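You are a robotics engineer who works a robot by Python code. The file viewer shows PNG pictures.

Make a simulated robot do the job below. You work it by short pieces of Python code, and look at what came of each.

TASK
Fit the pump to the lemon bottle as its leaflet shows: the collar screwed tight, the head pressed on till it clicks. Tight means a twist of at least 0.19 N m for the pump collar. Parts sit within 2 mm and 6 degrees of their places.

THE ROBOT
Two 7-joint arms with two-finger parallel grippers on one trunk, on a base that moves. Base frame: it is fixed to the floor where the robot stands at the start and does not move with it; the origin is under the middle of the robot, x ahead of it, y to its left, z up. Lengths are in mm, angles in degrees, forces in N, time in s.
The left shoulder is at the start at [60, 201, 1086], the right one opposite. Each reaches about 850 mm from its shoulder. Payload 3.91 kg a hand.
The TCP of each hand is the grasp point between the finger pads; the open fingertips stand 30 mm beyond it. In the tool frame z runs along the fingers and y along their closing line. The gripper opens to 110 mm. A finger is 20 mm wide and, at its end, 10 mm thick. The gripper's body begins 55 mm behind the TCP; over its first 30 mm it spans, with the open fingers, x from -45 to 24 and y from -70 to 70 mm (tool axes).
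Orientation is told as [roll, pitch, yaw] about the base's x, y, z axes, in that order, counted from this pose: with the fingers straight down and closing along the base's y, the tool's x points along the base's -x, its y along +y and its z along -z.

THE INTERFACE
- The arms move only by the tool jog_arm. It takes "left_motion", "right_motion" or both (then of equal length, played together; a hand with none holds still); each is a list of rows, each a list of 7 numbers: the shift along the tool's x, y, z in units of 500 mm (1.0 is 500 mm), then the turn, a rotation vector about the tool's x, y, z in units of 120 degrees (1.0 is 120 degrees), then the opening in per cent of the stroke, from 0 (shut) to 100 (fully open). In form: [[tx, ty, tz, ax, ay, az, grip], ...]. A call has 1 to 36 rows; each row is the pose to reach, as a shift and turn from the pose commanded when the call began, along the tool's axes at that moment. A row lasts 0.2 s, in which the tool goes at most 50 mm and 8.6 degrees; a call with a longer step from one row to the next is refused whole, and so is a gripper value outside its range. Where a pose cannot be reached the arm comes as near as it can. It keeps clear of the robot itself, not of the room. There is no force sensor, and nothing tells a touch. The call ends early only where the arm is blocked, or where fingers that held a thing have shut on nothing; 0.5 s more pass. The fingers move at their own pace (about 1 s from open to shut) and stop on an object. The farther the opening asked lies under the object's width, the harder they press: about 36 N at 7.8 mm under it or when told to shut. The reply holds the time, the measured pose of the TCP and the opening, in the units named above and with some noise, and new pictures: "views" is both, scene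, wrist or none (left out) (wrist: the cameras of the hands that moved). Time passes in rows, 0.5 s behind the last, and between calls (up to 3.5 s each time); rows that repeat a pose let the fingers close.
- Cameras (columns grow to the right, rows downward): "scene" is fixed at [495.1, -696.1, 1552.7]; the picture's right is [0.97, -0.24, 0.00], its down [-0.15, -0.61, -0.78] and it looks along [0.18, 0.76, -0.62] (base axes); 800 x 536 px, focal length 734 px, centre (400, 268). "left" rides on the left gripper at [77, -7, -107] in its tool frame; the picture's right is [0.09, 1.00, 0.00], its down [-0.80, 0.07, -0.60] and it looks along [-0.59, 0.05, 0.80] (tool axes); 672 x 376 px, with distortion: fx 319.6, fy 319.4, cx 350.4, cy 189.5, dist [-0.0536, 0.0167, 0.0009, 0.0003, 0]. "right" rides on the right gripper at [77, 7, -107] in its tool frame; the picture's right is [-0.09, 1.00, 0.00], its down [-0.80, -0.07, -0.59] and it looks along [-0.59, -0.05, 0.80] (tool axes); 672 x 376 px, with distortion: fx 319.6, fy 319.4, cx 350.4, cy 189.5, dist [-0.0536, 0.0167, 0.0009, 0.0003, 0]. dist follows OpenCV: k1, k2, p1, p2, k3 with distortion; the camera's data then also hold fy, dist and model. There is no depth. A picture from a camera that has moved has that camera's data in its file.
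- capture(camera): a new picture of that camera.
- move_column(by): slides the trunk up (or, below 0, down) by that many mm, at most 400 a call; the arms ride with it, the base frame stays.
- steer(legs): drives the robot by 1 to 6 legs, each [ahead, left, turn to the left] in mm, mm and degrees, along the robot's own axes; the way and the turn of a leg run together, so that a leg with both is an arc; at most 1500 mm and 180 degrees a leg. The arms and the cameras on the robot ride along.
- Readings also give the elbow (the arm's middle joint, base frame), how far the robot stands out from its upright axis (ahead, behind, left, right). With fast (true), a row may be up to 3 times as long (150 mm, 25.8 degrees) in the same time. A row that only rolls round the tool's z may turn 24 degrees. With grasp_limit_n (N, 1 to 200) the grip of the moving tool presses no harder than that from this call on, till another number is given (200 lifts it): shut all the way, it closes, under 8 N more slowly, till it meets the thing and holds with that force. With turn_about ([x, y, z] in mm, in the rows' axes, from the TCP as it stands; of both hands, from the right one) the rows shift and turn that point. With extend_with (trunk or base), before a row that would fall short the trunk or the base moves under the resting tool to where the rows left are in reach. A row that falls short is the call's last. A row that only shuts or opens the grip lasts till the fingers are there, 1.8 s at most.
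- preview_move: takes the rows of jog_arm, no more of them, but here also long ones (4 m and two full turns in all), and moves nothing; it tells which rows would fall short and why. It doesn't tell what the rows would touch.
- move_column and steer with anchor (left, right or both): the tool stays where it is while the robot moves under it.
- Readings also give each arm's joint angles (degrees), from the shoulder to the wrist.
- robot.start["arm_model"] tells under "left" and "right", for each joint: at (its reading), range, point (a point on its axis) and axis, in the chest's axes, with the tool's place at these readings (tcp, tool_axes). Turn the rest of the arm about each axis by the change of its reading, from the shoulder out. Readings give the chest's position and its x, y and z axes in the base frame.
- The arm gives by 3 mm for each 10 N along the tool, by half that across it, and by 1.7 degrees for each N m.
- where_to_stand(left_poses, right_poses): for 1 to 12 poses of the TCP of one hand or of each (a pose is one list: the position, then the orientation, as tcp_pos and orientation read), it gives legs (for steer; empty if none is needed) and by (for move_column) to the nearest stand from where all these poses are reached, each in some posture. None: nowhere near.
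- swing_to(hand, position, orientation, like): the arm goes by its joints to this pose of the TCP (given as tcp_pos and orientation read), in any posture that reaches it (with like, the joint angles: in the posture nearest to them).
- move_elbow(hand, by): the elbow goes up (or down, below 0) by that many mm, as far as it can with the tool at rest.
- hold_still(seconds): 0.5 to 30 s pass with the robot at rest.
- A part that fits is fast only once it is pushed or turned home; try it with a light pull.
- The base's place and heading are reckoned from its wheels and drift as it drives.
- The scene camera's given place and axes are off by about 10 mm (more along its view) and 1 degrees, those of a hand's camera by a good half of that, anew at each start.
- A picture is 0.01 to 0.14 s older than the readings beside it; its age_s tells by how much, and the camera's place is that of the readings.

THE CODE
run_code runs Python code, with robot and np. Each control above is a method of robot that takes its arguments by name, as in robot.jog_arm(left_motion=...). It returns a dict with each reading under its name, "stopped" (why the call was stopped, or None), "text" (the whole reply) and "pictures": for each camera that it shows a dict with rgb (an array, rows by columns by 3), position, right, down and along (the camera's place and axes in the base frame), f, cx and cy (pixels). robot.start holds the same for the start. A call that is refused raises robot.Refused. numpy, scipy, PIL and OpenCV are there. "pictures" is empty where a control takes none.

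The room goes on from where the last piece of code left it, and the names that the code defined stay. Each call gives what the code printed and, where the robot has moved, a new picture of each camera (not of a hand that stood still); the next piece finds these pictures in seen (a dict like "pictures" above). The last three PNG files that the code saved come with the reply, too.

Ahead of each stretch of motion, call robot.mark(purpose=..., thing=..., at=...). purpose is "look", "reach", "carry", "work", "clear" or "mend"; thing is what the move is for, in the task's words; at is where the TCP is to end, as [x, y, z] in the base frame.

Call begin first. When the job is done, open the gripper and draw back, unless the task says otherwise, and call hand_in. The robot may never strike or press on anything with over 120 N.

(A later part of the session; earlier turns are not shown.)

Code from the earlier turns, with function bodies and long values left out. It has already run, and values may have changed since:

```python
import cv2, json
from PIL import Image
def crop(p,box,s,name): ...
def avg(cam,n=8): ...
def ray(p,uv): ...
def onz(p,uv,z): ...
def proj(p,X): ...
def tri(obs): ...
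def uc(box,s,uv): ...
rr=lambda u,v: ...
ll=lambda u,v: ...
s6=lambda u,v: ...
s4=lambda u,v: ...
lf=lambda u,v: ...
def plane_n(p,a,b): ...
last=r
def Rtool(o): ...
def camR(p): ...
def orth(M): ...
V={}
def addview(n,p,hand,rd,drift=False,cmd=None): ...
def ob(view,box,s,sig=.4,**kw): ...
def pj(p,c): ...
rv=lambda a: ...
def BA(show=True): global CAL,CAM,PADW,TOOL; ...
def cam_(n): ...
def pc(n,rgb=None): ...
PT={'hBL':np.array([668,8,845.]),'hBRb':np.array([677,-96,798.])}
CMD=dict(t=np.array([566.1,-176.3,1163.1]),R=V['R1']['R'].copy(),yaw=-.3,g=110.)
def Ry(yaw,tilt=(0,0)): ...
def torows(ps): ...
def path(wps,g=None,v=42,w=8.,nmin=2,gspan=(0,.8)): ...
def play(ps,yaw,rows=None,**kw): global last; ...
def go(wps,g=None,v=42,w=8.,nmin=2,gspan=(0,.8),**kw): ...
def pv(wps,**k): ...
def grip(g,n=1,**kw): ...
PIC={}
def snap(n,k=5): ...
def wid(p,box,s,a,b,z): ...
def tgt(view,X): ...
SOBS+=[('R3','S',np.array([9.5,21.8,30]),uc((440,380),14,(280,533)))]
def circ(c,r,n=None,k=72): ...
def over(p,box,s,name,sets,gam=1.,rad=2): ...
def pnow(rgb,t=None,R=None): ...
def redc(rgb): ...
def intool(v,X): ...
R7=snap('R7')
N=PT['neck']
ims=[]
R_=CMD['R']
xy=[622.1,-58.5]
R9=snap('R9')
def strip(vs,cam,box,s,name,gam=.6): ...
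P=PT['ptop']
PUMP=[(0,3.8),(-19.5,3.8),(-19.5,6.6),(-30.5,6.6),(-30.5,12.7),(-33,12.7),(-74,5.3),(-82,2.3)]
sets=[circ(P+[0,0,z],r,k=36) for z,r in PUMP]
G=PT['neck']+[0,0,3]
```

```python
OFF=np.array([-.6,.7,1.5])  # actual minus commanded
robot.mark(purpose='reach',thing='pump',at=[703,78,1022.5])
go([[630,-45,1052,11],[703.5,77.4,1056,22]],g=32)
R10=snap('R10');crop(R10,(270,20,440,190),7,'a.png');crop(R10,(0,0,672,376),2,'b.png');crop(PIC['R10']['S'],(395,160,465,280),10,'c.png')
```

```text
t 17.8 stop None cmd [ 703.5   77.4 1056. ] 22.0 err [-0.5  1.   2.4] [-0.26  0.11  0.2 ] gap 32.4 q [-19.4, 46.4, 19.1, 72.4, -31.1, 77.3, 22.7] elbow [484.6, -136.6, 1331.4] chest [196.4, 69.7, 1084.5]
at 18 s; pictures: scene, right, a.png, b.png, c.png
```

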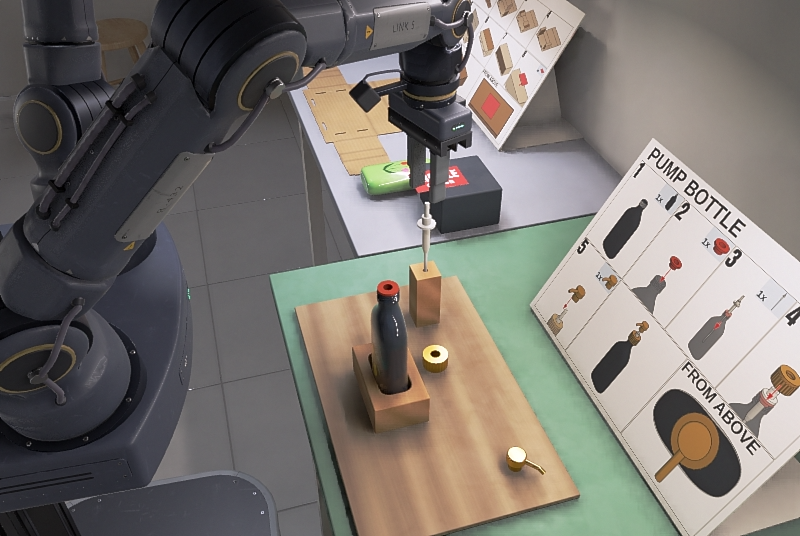

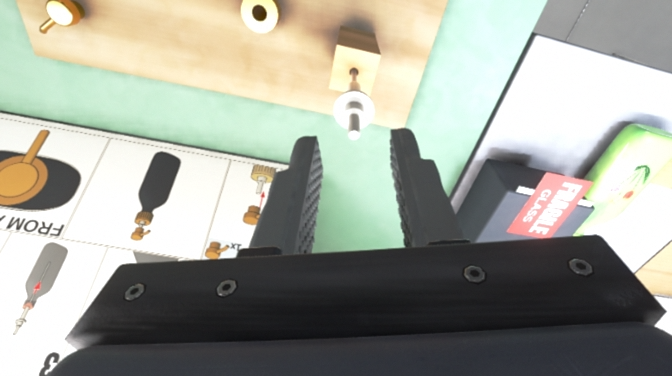

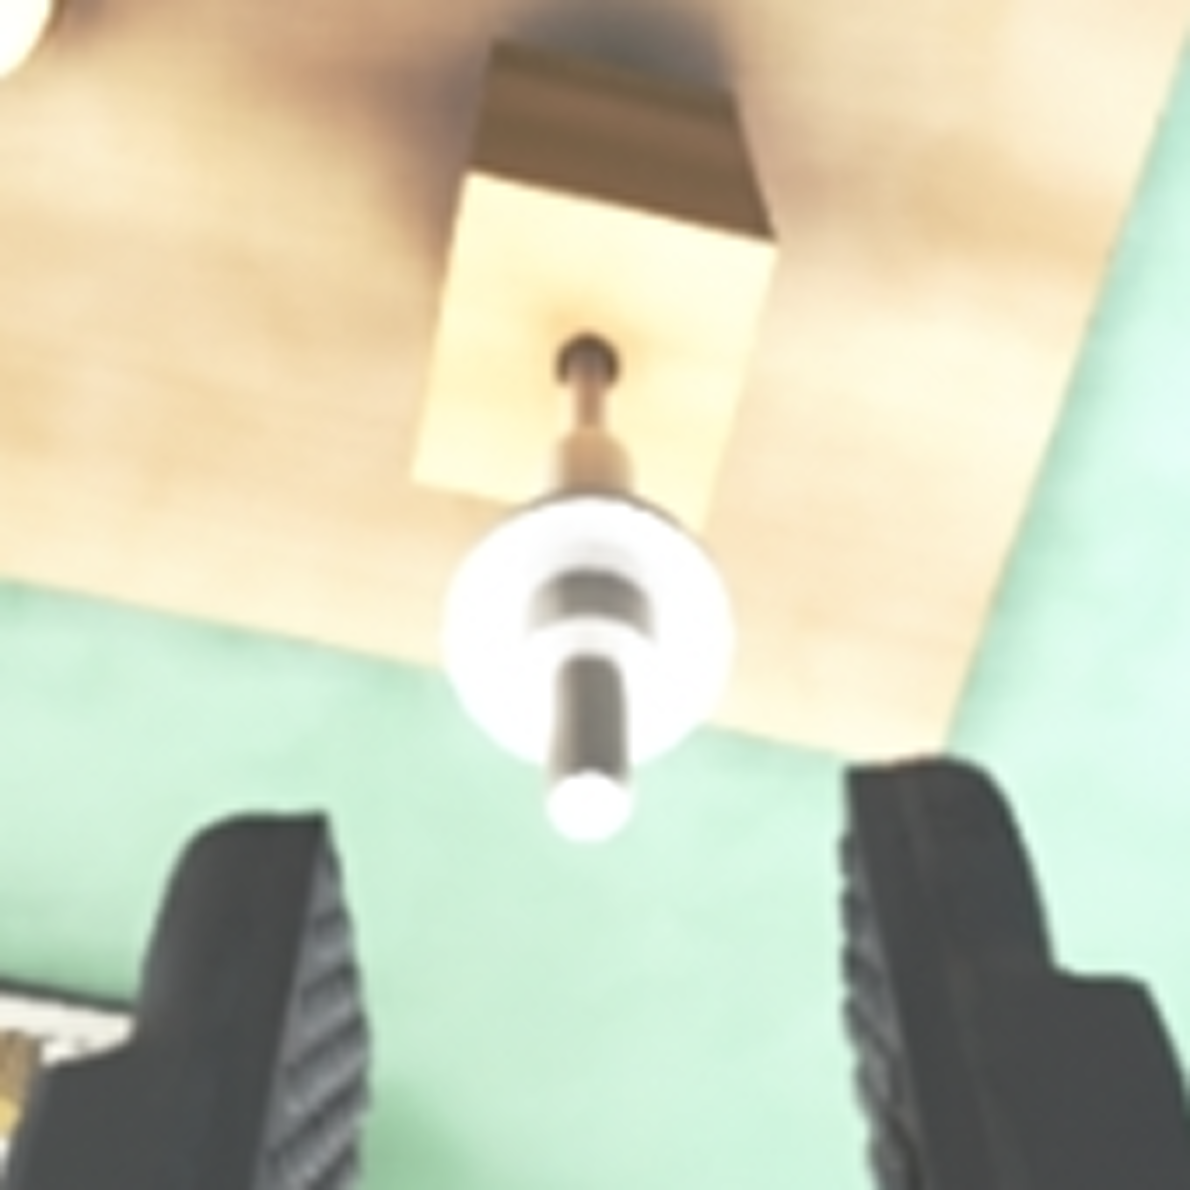

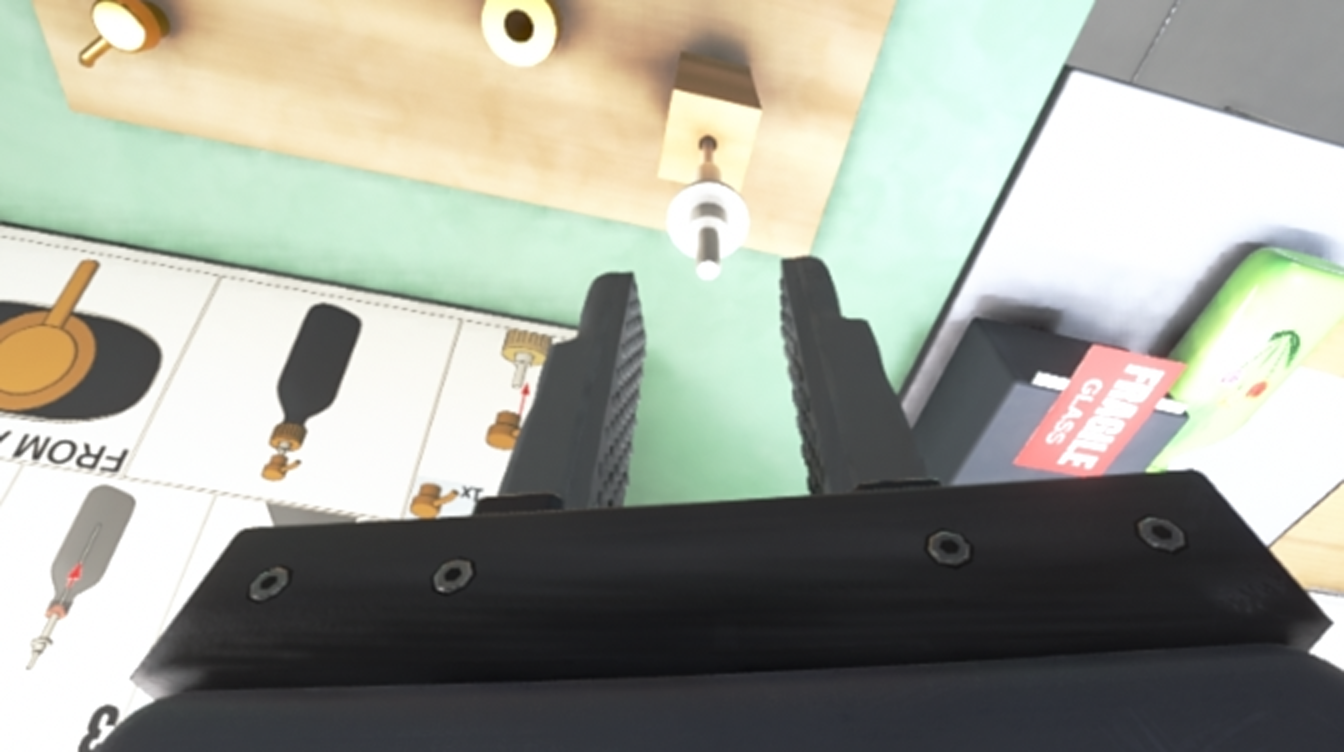

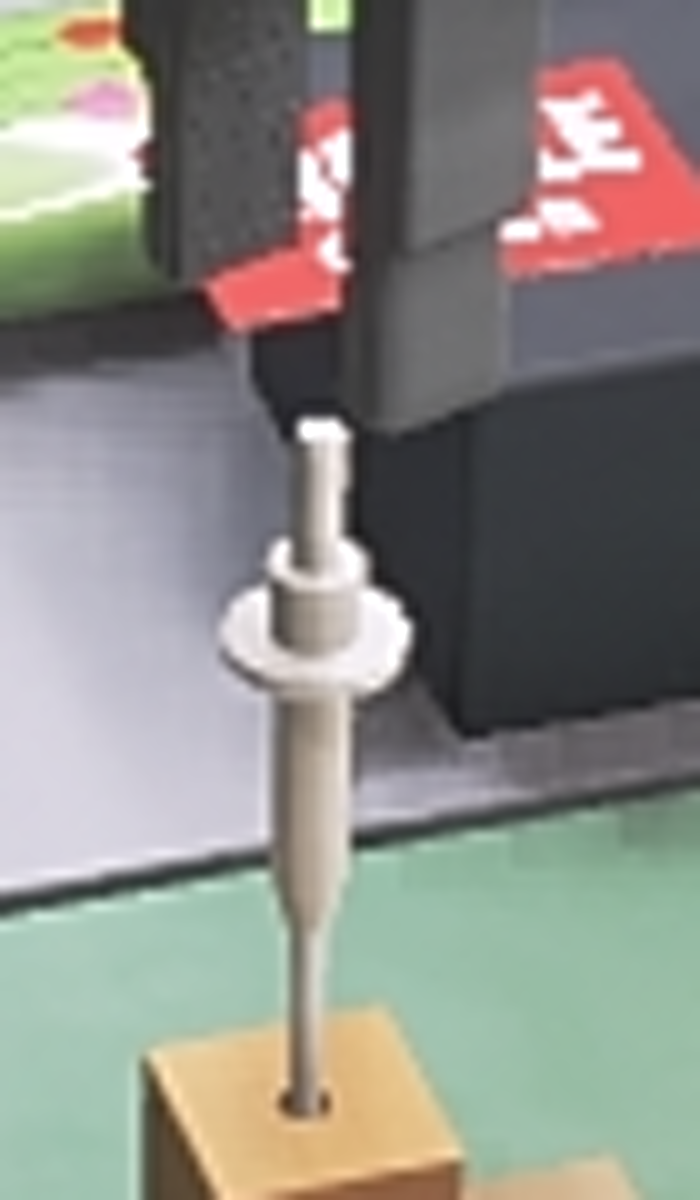

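```python
ob('R10',(270,20),7,sFR=(467,171),sFL=(778,243),sBR=(411,481),sFRb=(493,42),sFLb=(734,93),sthole=(588,364),ptop=(589,807))
ob('R10',(0,0),2,sig=.5,collar=(518,26),bBR=(70,110))
SOBS+=[('R10','S',np.array([9.5,16.2,30]),uc((395,160),10,(173,288)))]
BA(['neck','gask','ptop','sthole'])
print(intool('R10',PT['ptop']))
T=tgt('R10',[*PT['ptop'][:2],1022.5]);print(T)
assert np.linalg.norm(T-[703.5,77.4,1021])<2.5
robot.mark(purpose='reach',thing='pump',at=T.tolist())
go([[*T,22]],g=22,v=22)
R11=snap('R11');crop(R11,(290,70,420,210),8,'a.png');crop(PIC['R11']['S'],(395,160,465,280),10,'b.png')
print((proj(pnow(None),[0,0,13])-[290,70]+.5)*8)
strip(['R6','R10'],'S',(370,265,408,315),16,'c.png')
```

```text
cost 110.77059349518947 dof 269
R [-2.43 -1.    4.28  0.38 -0.11  0.46] [0.25 0.26 0.26 0.07 0.09 0.1 ]
L [-5.68 -7.02  4.99 -0.03  0.26 -0.41] S [ 3.43 -2.1  -7.41 -0.16  0.3   1.14] drift [-0.09 -0.88 -0.01 -0.06]
R0 rms 0.47 [('hFRb', array([ 0. , -1.6]))] (array([-0.13,  0.55,  0.31,  0.04, -0.01,  0.01]), array([ 371.78, -245.87, 1164.02]))
L0 rms 0.32 [] (array([ 0.13, -0.59,  0.09, -0.02, -0.01, -0.  ]), array([ 355.98,  124.62, 1195.74]))
R1 rms 0.37 [('hFRb', array([ 0.3, -1.4]))] (array([-0.14,  0.61,  0.64,  0.08,  0.03, -0.02]), array([ 566.01, -175.75, 1163.42]))
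L1 rms 0.28 [('hFLb', array([ 1.1, -0.1]))] (array([ 0.06,  0.35, -0.26,  0.03,  0.02,  0.02]), array([ 550.87,  194.95, 1194.9 ]))
R2 rms 0.25 [] (array([-0.16,  0.02, -0.11, -0.08, -0.01,  0.02]), array([ 714.73, -137.58,  886.21]))
R3 rms 0.24 [] (array([ 0.16, -0.43,  0.01,  0.02,  0.01, -0.02]), array([ 712.74, -140.24,  843.04]))
R4 rms 0.25 [] (array([ 0.58,  0.2 ,  0.07, -0.03, -0.04,  0.03]), array([ 717.12, -129.66,  843.72]))
R6 rms 0.22 [] (array([-0.54,  0.63, -0.31, -0.01,  0.02,  0.06]), array([ 622.78,  -57.09, 1068.91]))
R7 rms 0.21 [] (array([ 0.09,  0.05, -0.25,  0.02, -0.01,  0.  ]), array([ 620.97,  -58.77, 1029.38]))
R8 rms 0.28 [] (array([-0.11, -0.92, -0.22, -0.04, -0.02, -0.06]), array([ 621.7 ,  -57.86, 1022.05]))
R9 rms 0.24 [] (array([ 0.76, -0.16,  0.37,  0.02, -0.04,  0.03]), array([ 621.23,  -57.32, 1030.82]))
R10 rms 0.25 [] (array([-0.7 , -0.35, -0.26, -0.02,  0.06, -0.08]), array([ 701.75,   78.37, 1057.57]))
S rms 0.29 [('hBRb', array([0.5, 0.9]))] 
gask [621.97 -58.37 993.12] [0.69 0.43 1.11]
neck [622.51 -57.76 990.32] [0.44 0.41 0.68]
ptop [ 702.79   78.09 1009.72] [0.58 0.52 0.65]
sthole [703.15  78.12 895.83] [0.56 0.53 0.62]
[-1.04 -0.57 47.85]
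[ 704.54   77.12 1020.93]
t 19.0 stop None cmd [ 704.54   77.12 1020.93] 22.0 err [-1.34  0.08  0.87] [0.24 0.21 0.3 ] gap 24.5 q [-17.1, 48.6, 19.9, 75.5, -33.2, 72.5, 24.0] elbow [495.2, -139.9, 1318.5] chest [195.9, 70.9, 1085.8]
[522.82 803.51]
at 19 s; pictures: scene, right, a.png, b.png, c.png
```

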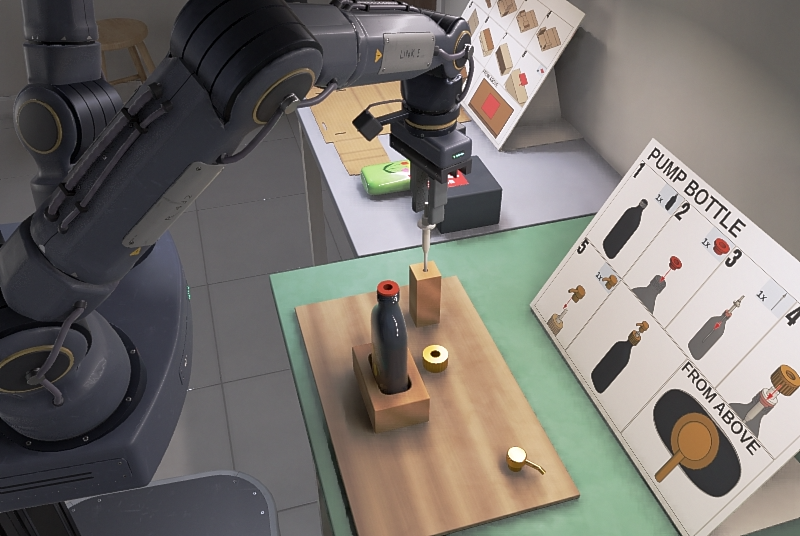

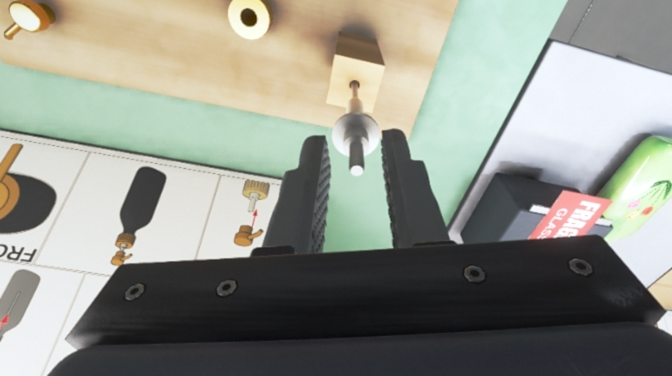

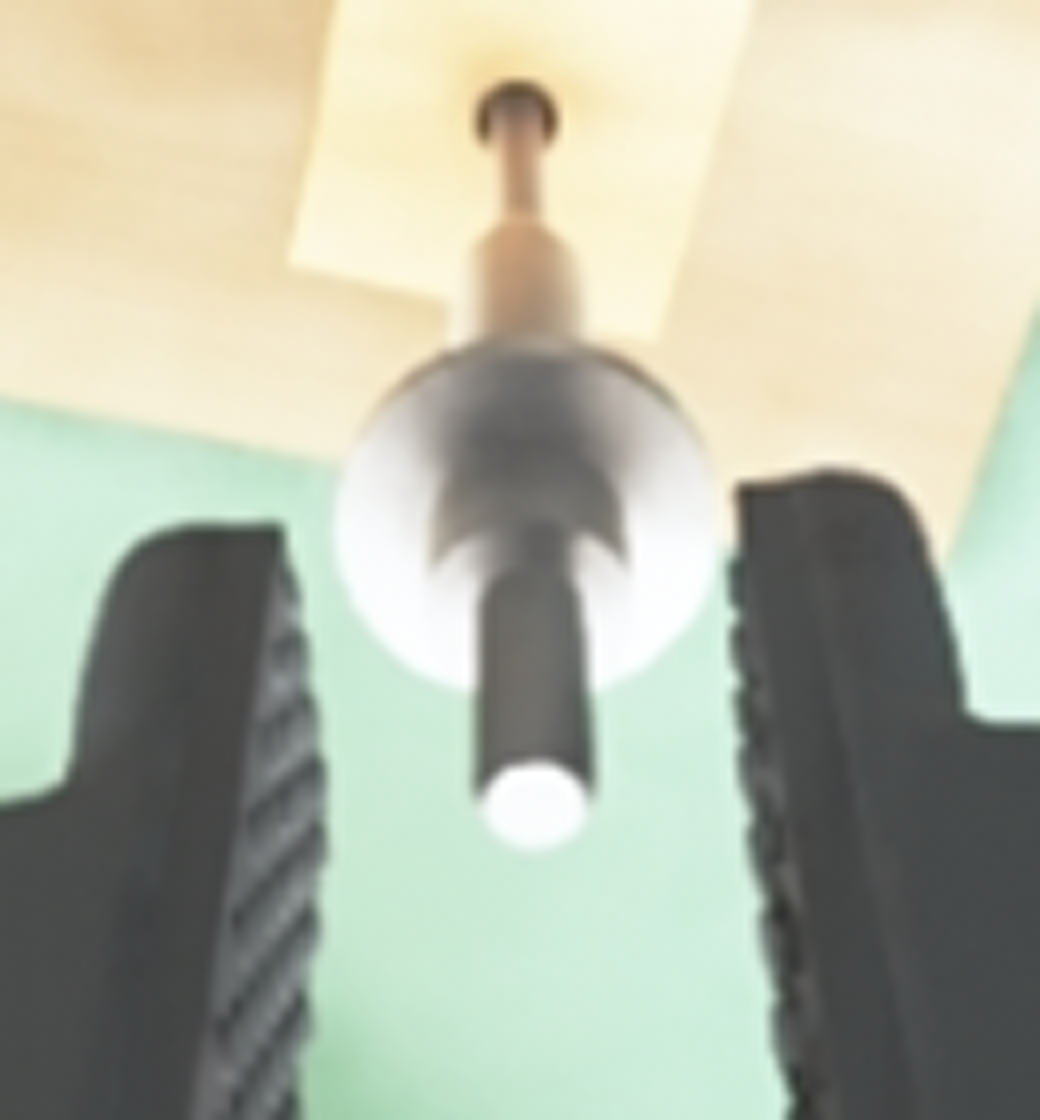

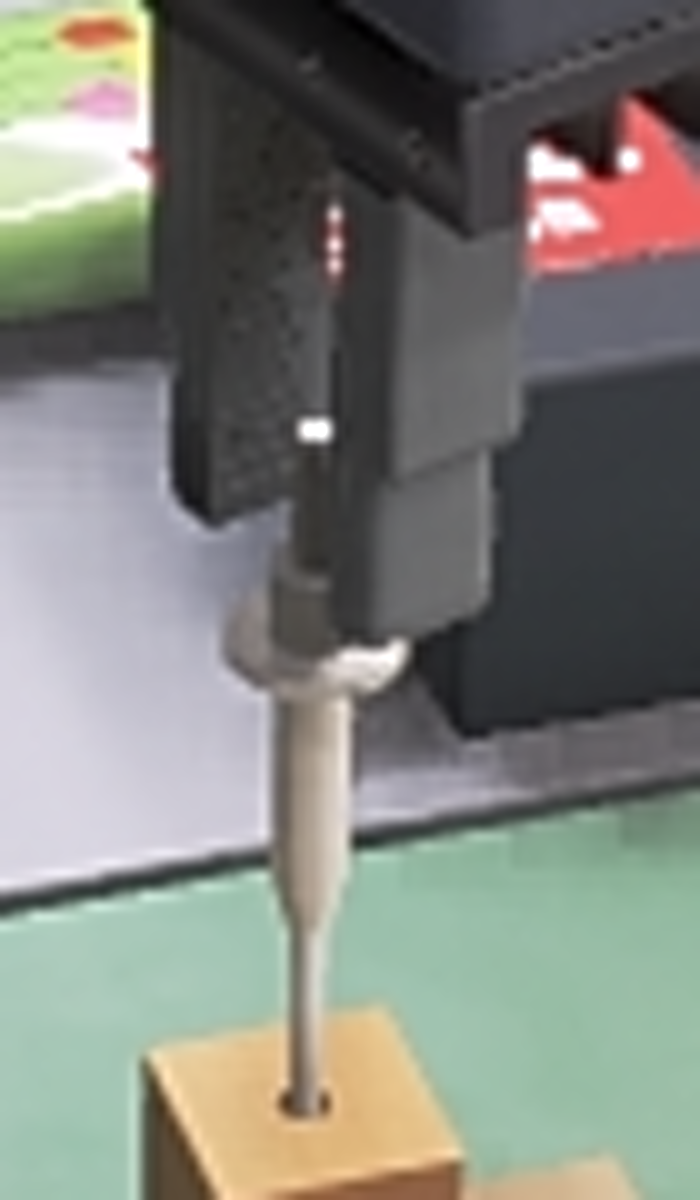

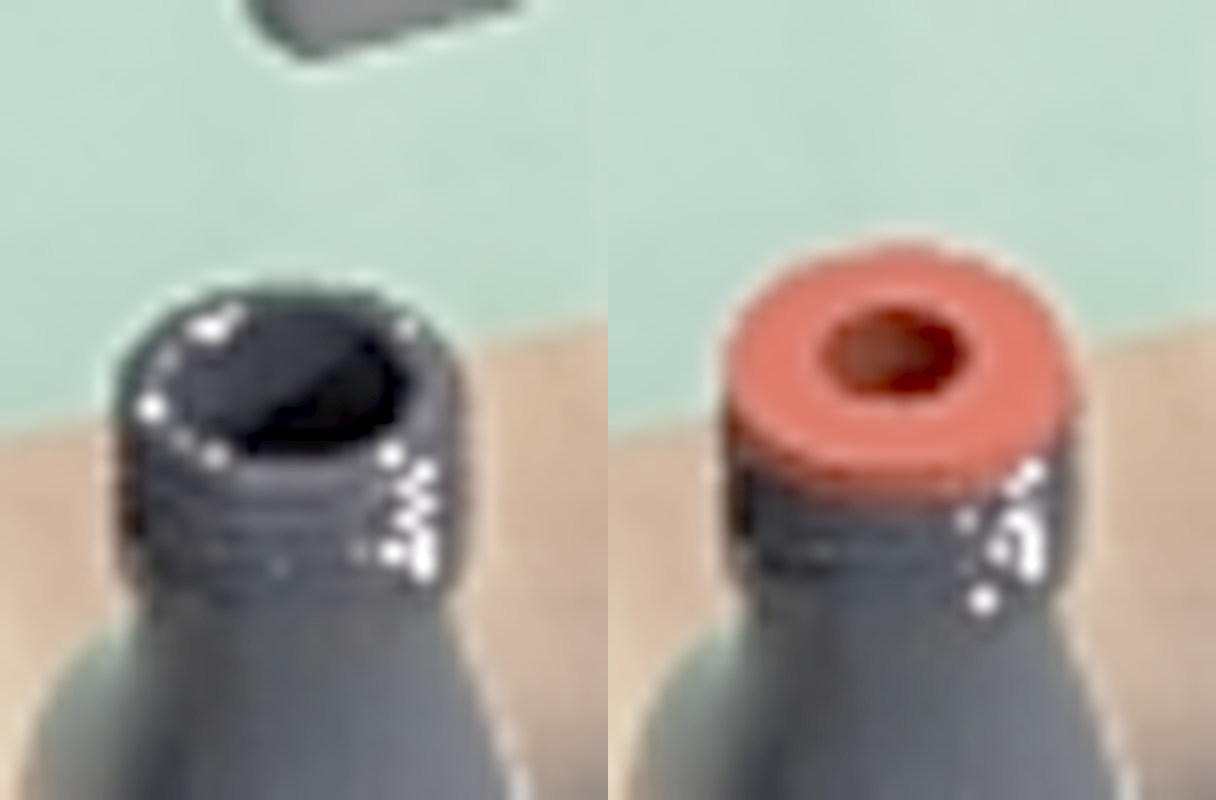

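```python
x,y=CMD['t'][:2];wp=[[x,y+.4,1070,22],[x,y+.4,1128,22],[672,24,1220,17],[622.7,-58.8,1230,10]]
pv(wp,v=34)
grip(0,grasp_limit_n=20)
R12=snap('R12',3);crop(R12,(290,70,420,210),8,'a.png')
if 4<last['right_finger_gap']<9:
    robot.mark(purpose='carry',thing='pump',at=[622.2,-58,1040])
    go(wp,v=34)
    R13=snap('R13');crop(R13,(290,20,420,200),7,'a.png');crop(PIC['R13']['S'],(345,110,435,310),7,'b.png');crop(PIC['R13']['L'],(0,60,170,260),6,'c.png')
```

```text
12 every row is in reach
t 20.1 stop None cmd [ 704.54   77.12 1020.93] 22.0 err [-1.44  0.38  1.27] [ 0.11 -0.28  0.1 ] gap 5.7 q [-17.3, 48.5, 19.8, 75.7, -33.4, 72.2, 24.2] elbow [494.9, -137.6, 1322.7] chest [195.8, 70.8, 1085.8]
t 22.9 stop None cmd [ 622.7  -58.8 1230. ] 10.0 err [-1.3 -0.9  1.7] [-0.1  -0.02  0.2 ] gap 5.6 q [-14.0, 18.0, 18.5, 76.1, -22.9, 97.4, 20.9] elbow [355.7, -218.9, 1397.1] chest [195.2, 68.5, 1085.0]
at 23 s; pictures: scene, right, a.png, b.png, c.png
```

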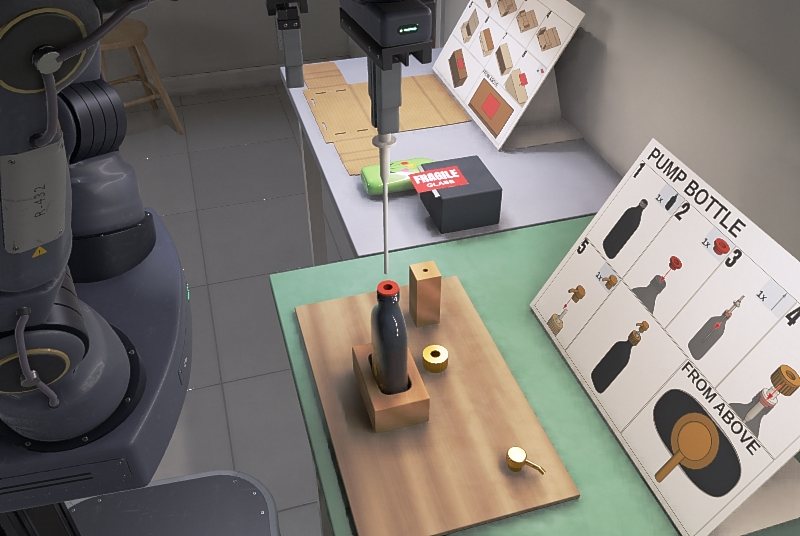

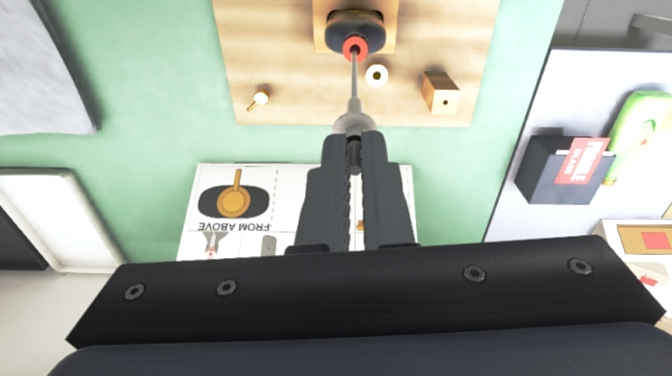

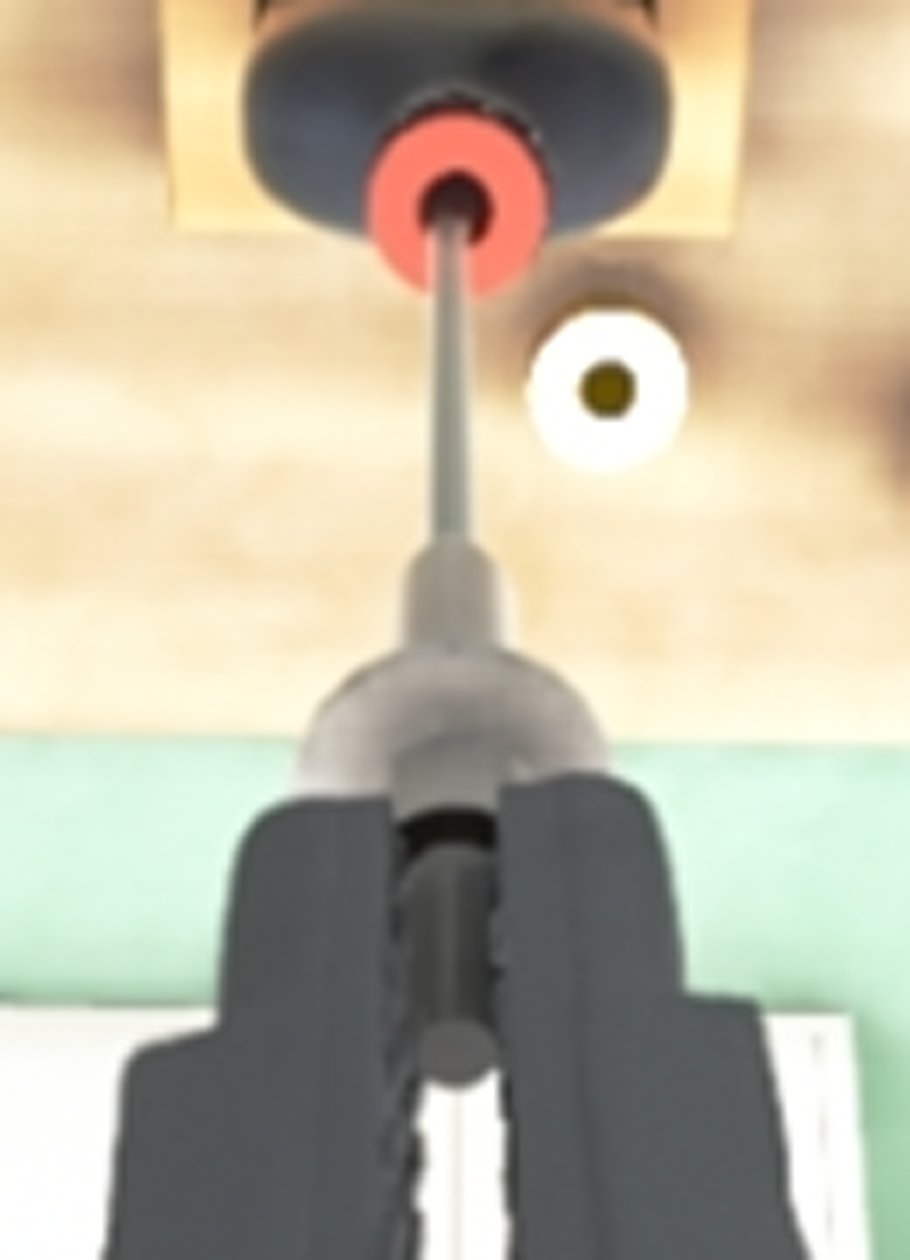

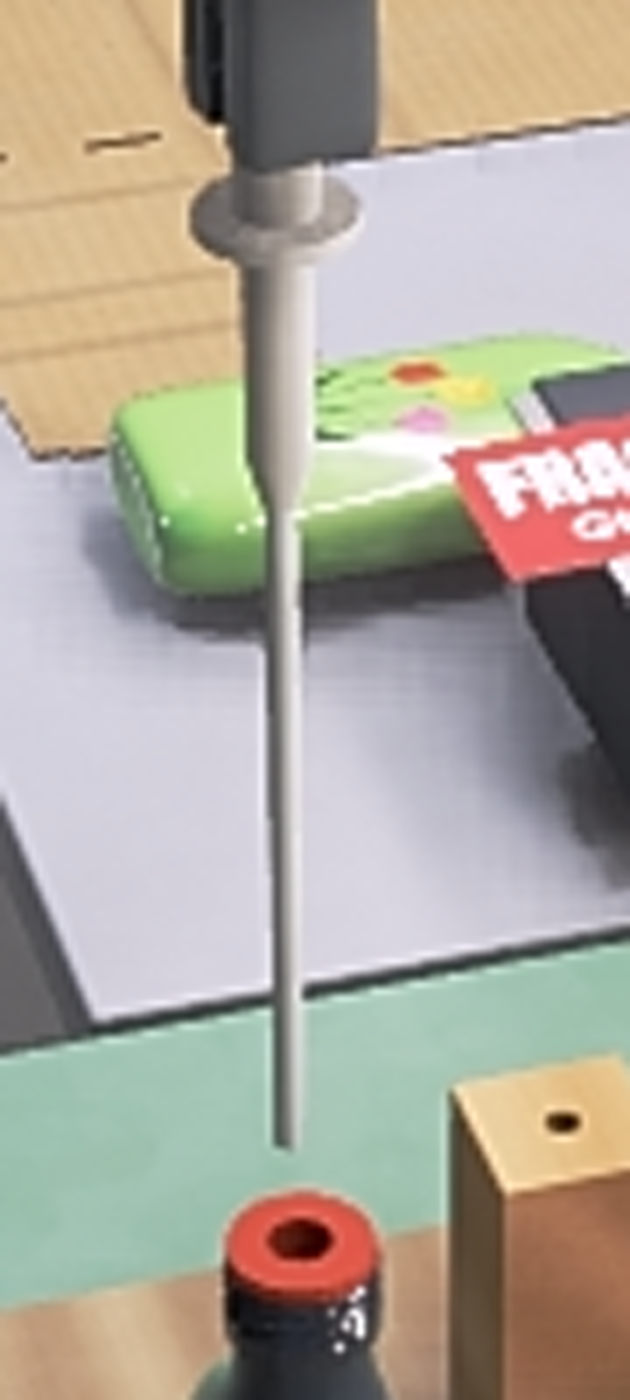

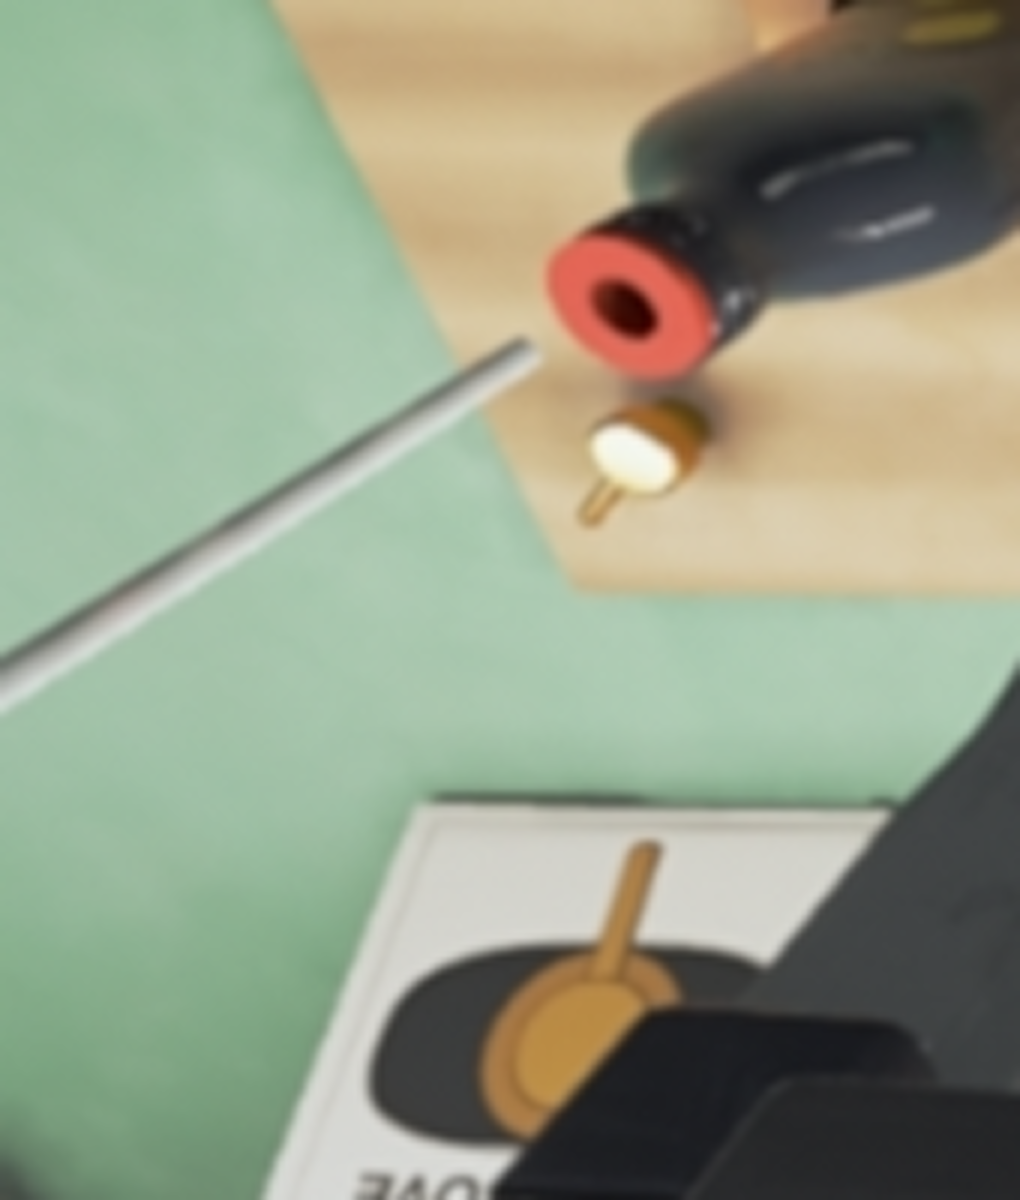

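```python
pR=pnow(R13['rgb'],V['R13']['t'],V['R13']['R']);pS=pc('S');pL=pc('L1')
a=lambda u,v:(pR,uc((290,20),7,(u,v)));b=lambda u,v:(pS,uc((345,110),7,(u,v)));c=lambda u,v:(pL,uc((0,60),6,(u,v)))
H,e=tri([a(457,208),b(301,1239),c(625,308)]);print('hole',H,e)
Tp,e=tri([a(450,228),b(287,1146),c(528,351)]);print('tip',Tp,e,Tp-H)
Fl,e=tri([a(453,798),b(276,214)]);print('flange',Fl,e,Fl-H)
print(V['R13']['t'])
```

```text
hole [623.13 -58.18 993.15] [array([ 0.5, -0.2]), array([0.5, 0. ]), array([-0.5, -0.3])]
tip [ 621.08  -59.53 1014.87] [array([ 0.3, -0. ]), array([ 0.7, -0.2]), array([-0.5, -0.8])] [-2.05 -1.35 21.72]
flange [ 621.31  -59.68 1185.8 ] [array([0. , 0.6]), array([-0.3,  0.2])] [ -1.82  -1.5  192.65]
[ 621.78  -59.41 1231.57]
at 23 s; pictures: none, as the robot has not moved
```

```python
robot.mark(purpose='carry',thing='pump',at=[622.5,-58,1041])
go([[624.4,-57.6,1216,10],[624.2,-57.7,1180,10],[623.7,-58.1,1097,10]],v=24)
R14=snap('R14');crop(R14,(290,20,420,200),7,'a.png');crop(PIC['R14']['S'],(355,210,425,320),11,'b.png');crop(PIC['R14']['L'],(0,70,150,200),7,'c.png')
```

```text
t 24.9 stop None cmd [ 623.7  -58.1 1097. ] 10.0 err [-2.   0.5  0.8] [-0.2  -0.04  0.2 ] gap 5.6 q [-7.7, 20.6, 17.9, 96.5, -25.5, 74.4, 23.9] elbow [371.6, -225.6, 1389.0] chest [195.3, 68.6, 1084.6]
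at 25 s; pictures: scene, right, a.png, b.png, c.png
```

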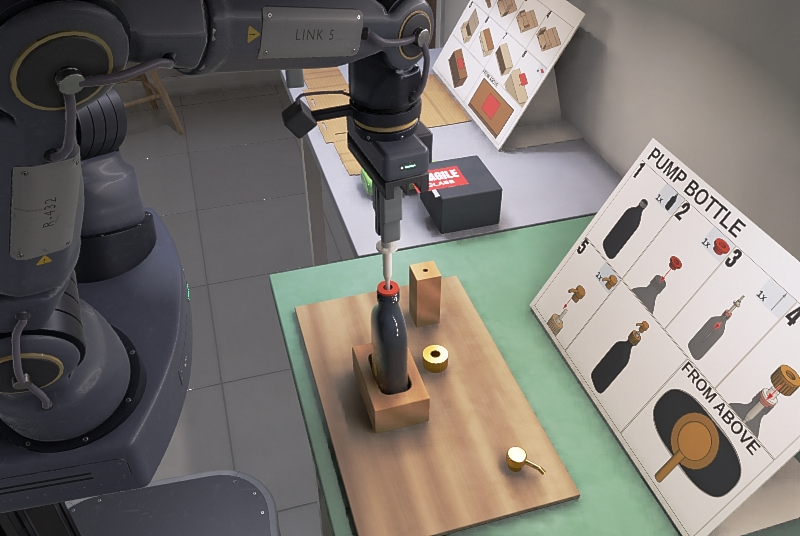

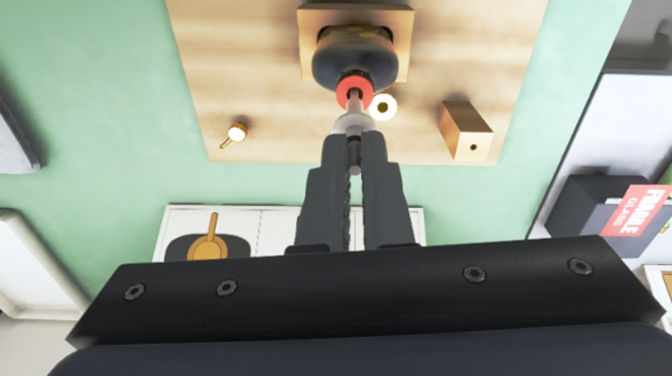

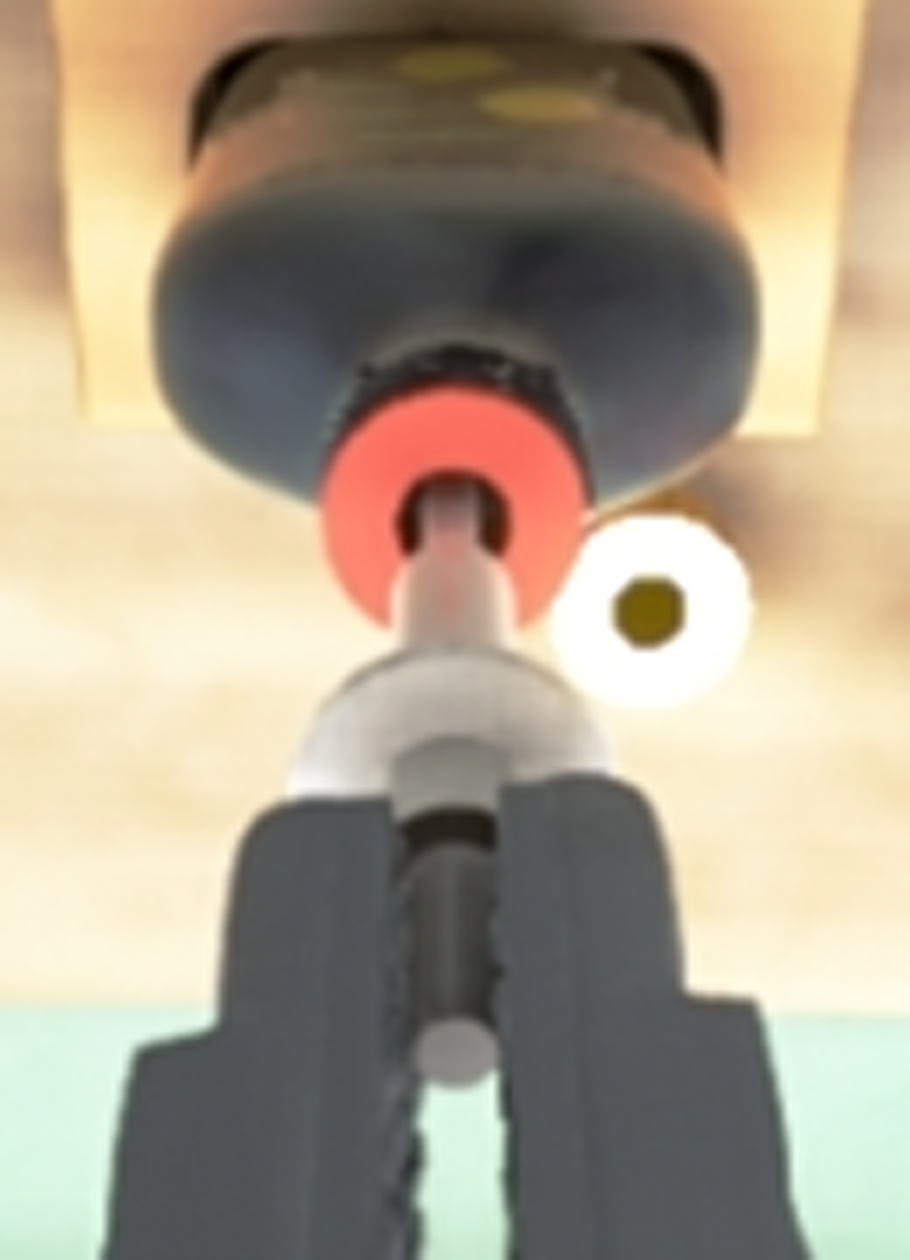

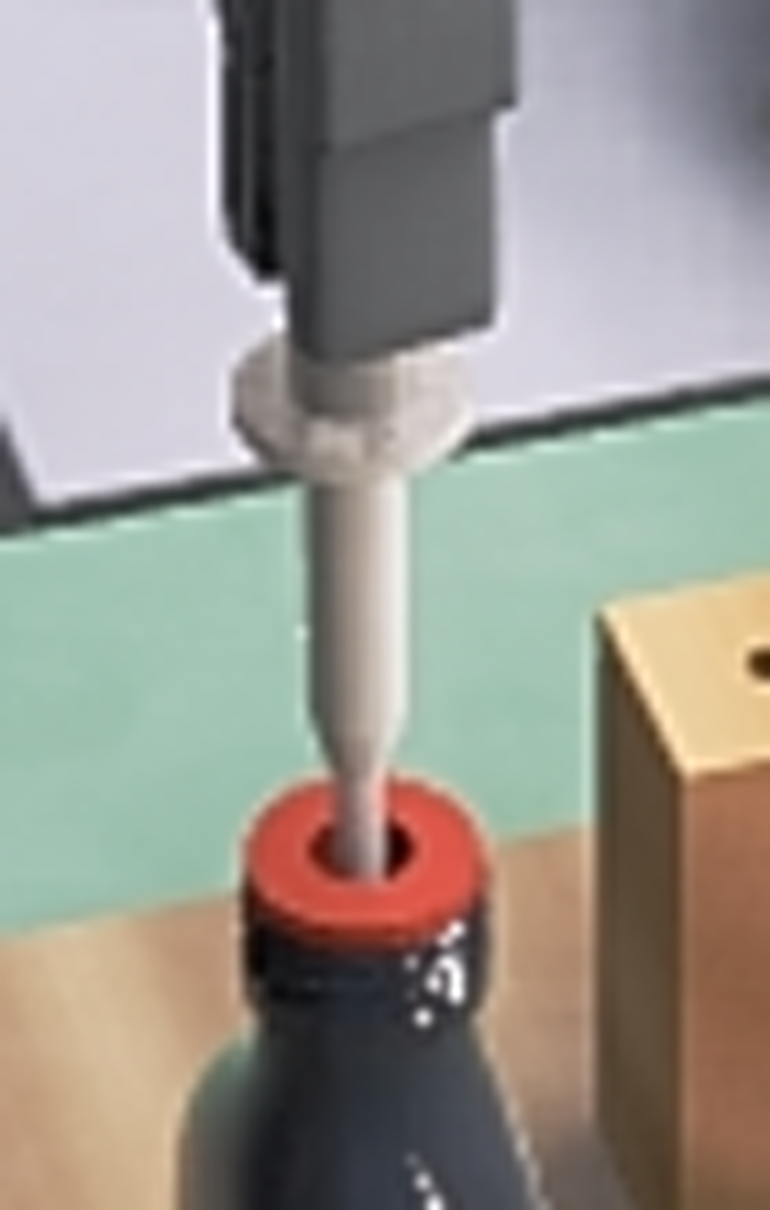

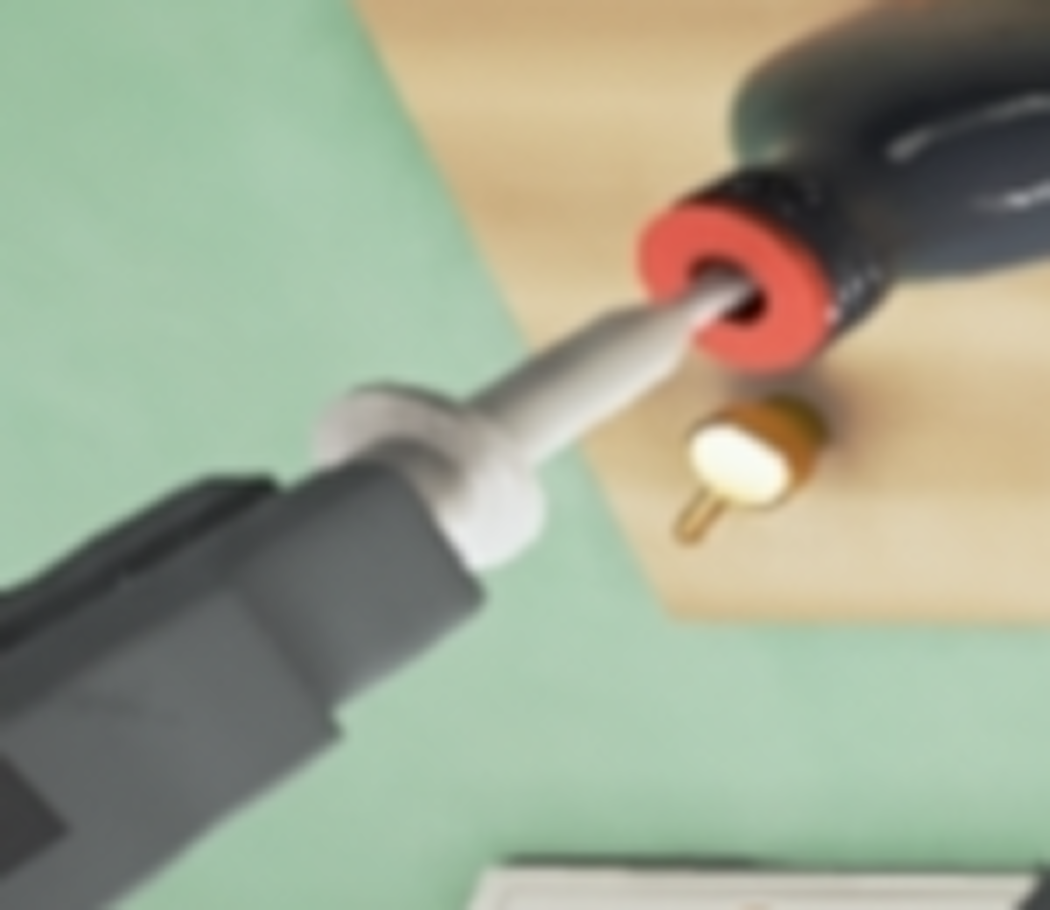

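```python
robot.mark(purpose='work',thing='pump',at=[622.5,-58,1040])
go([[623.9,-57.8,1088,10],[623.8,-57.9,1036,10]],v=10)
R15=snap('R15');crop(R15,(180,0,430,210),5,'a.png');strip(['R10','R15'],'S',(365,245,412,320),14,'b.png',.8);strip(['R13','R15'],'L',(60,85,135,145),10,'c.png',.8)
```

```text
t 26.7 stop None cmd [ 623.8  -57.9 1036. ] 10.0 err [-0.5  0.1  3.6] [-0.18 -0.13  0.2 ] gap 5.6 q [-6.5, 24.6, 15.8, 102.4, -28.3, 64.4, 25.8] elbow [390.0, -222.3, 1379.7] chest [194.9, 68.6, 1084.8]
at 27 s; pictures: scene, right, a.png, b.png, c.png
```

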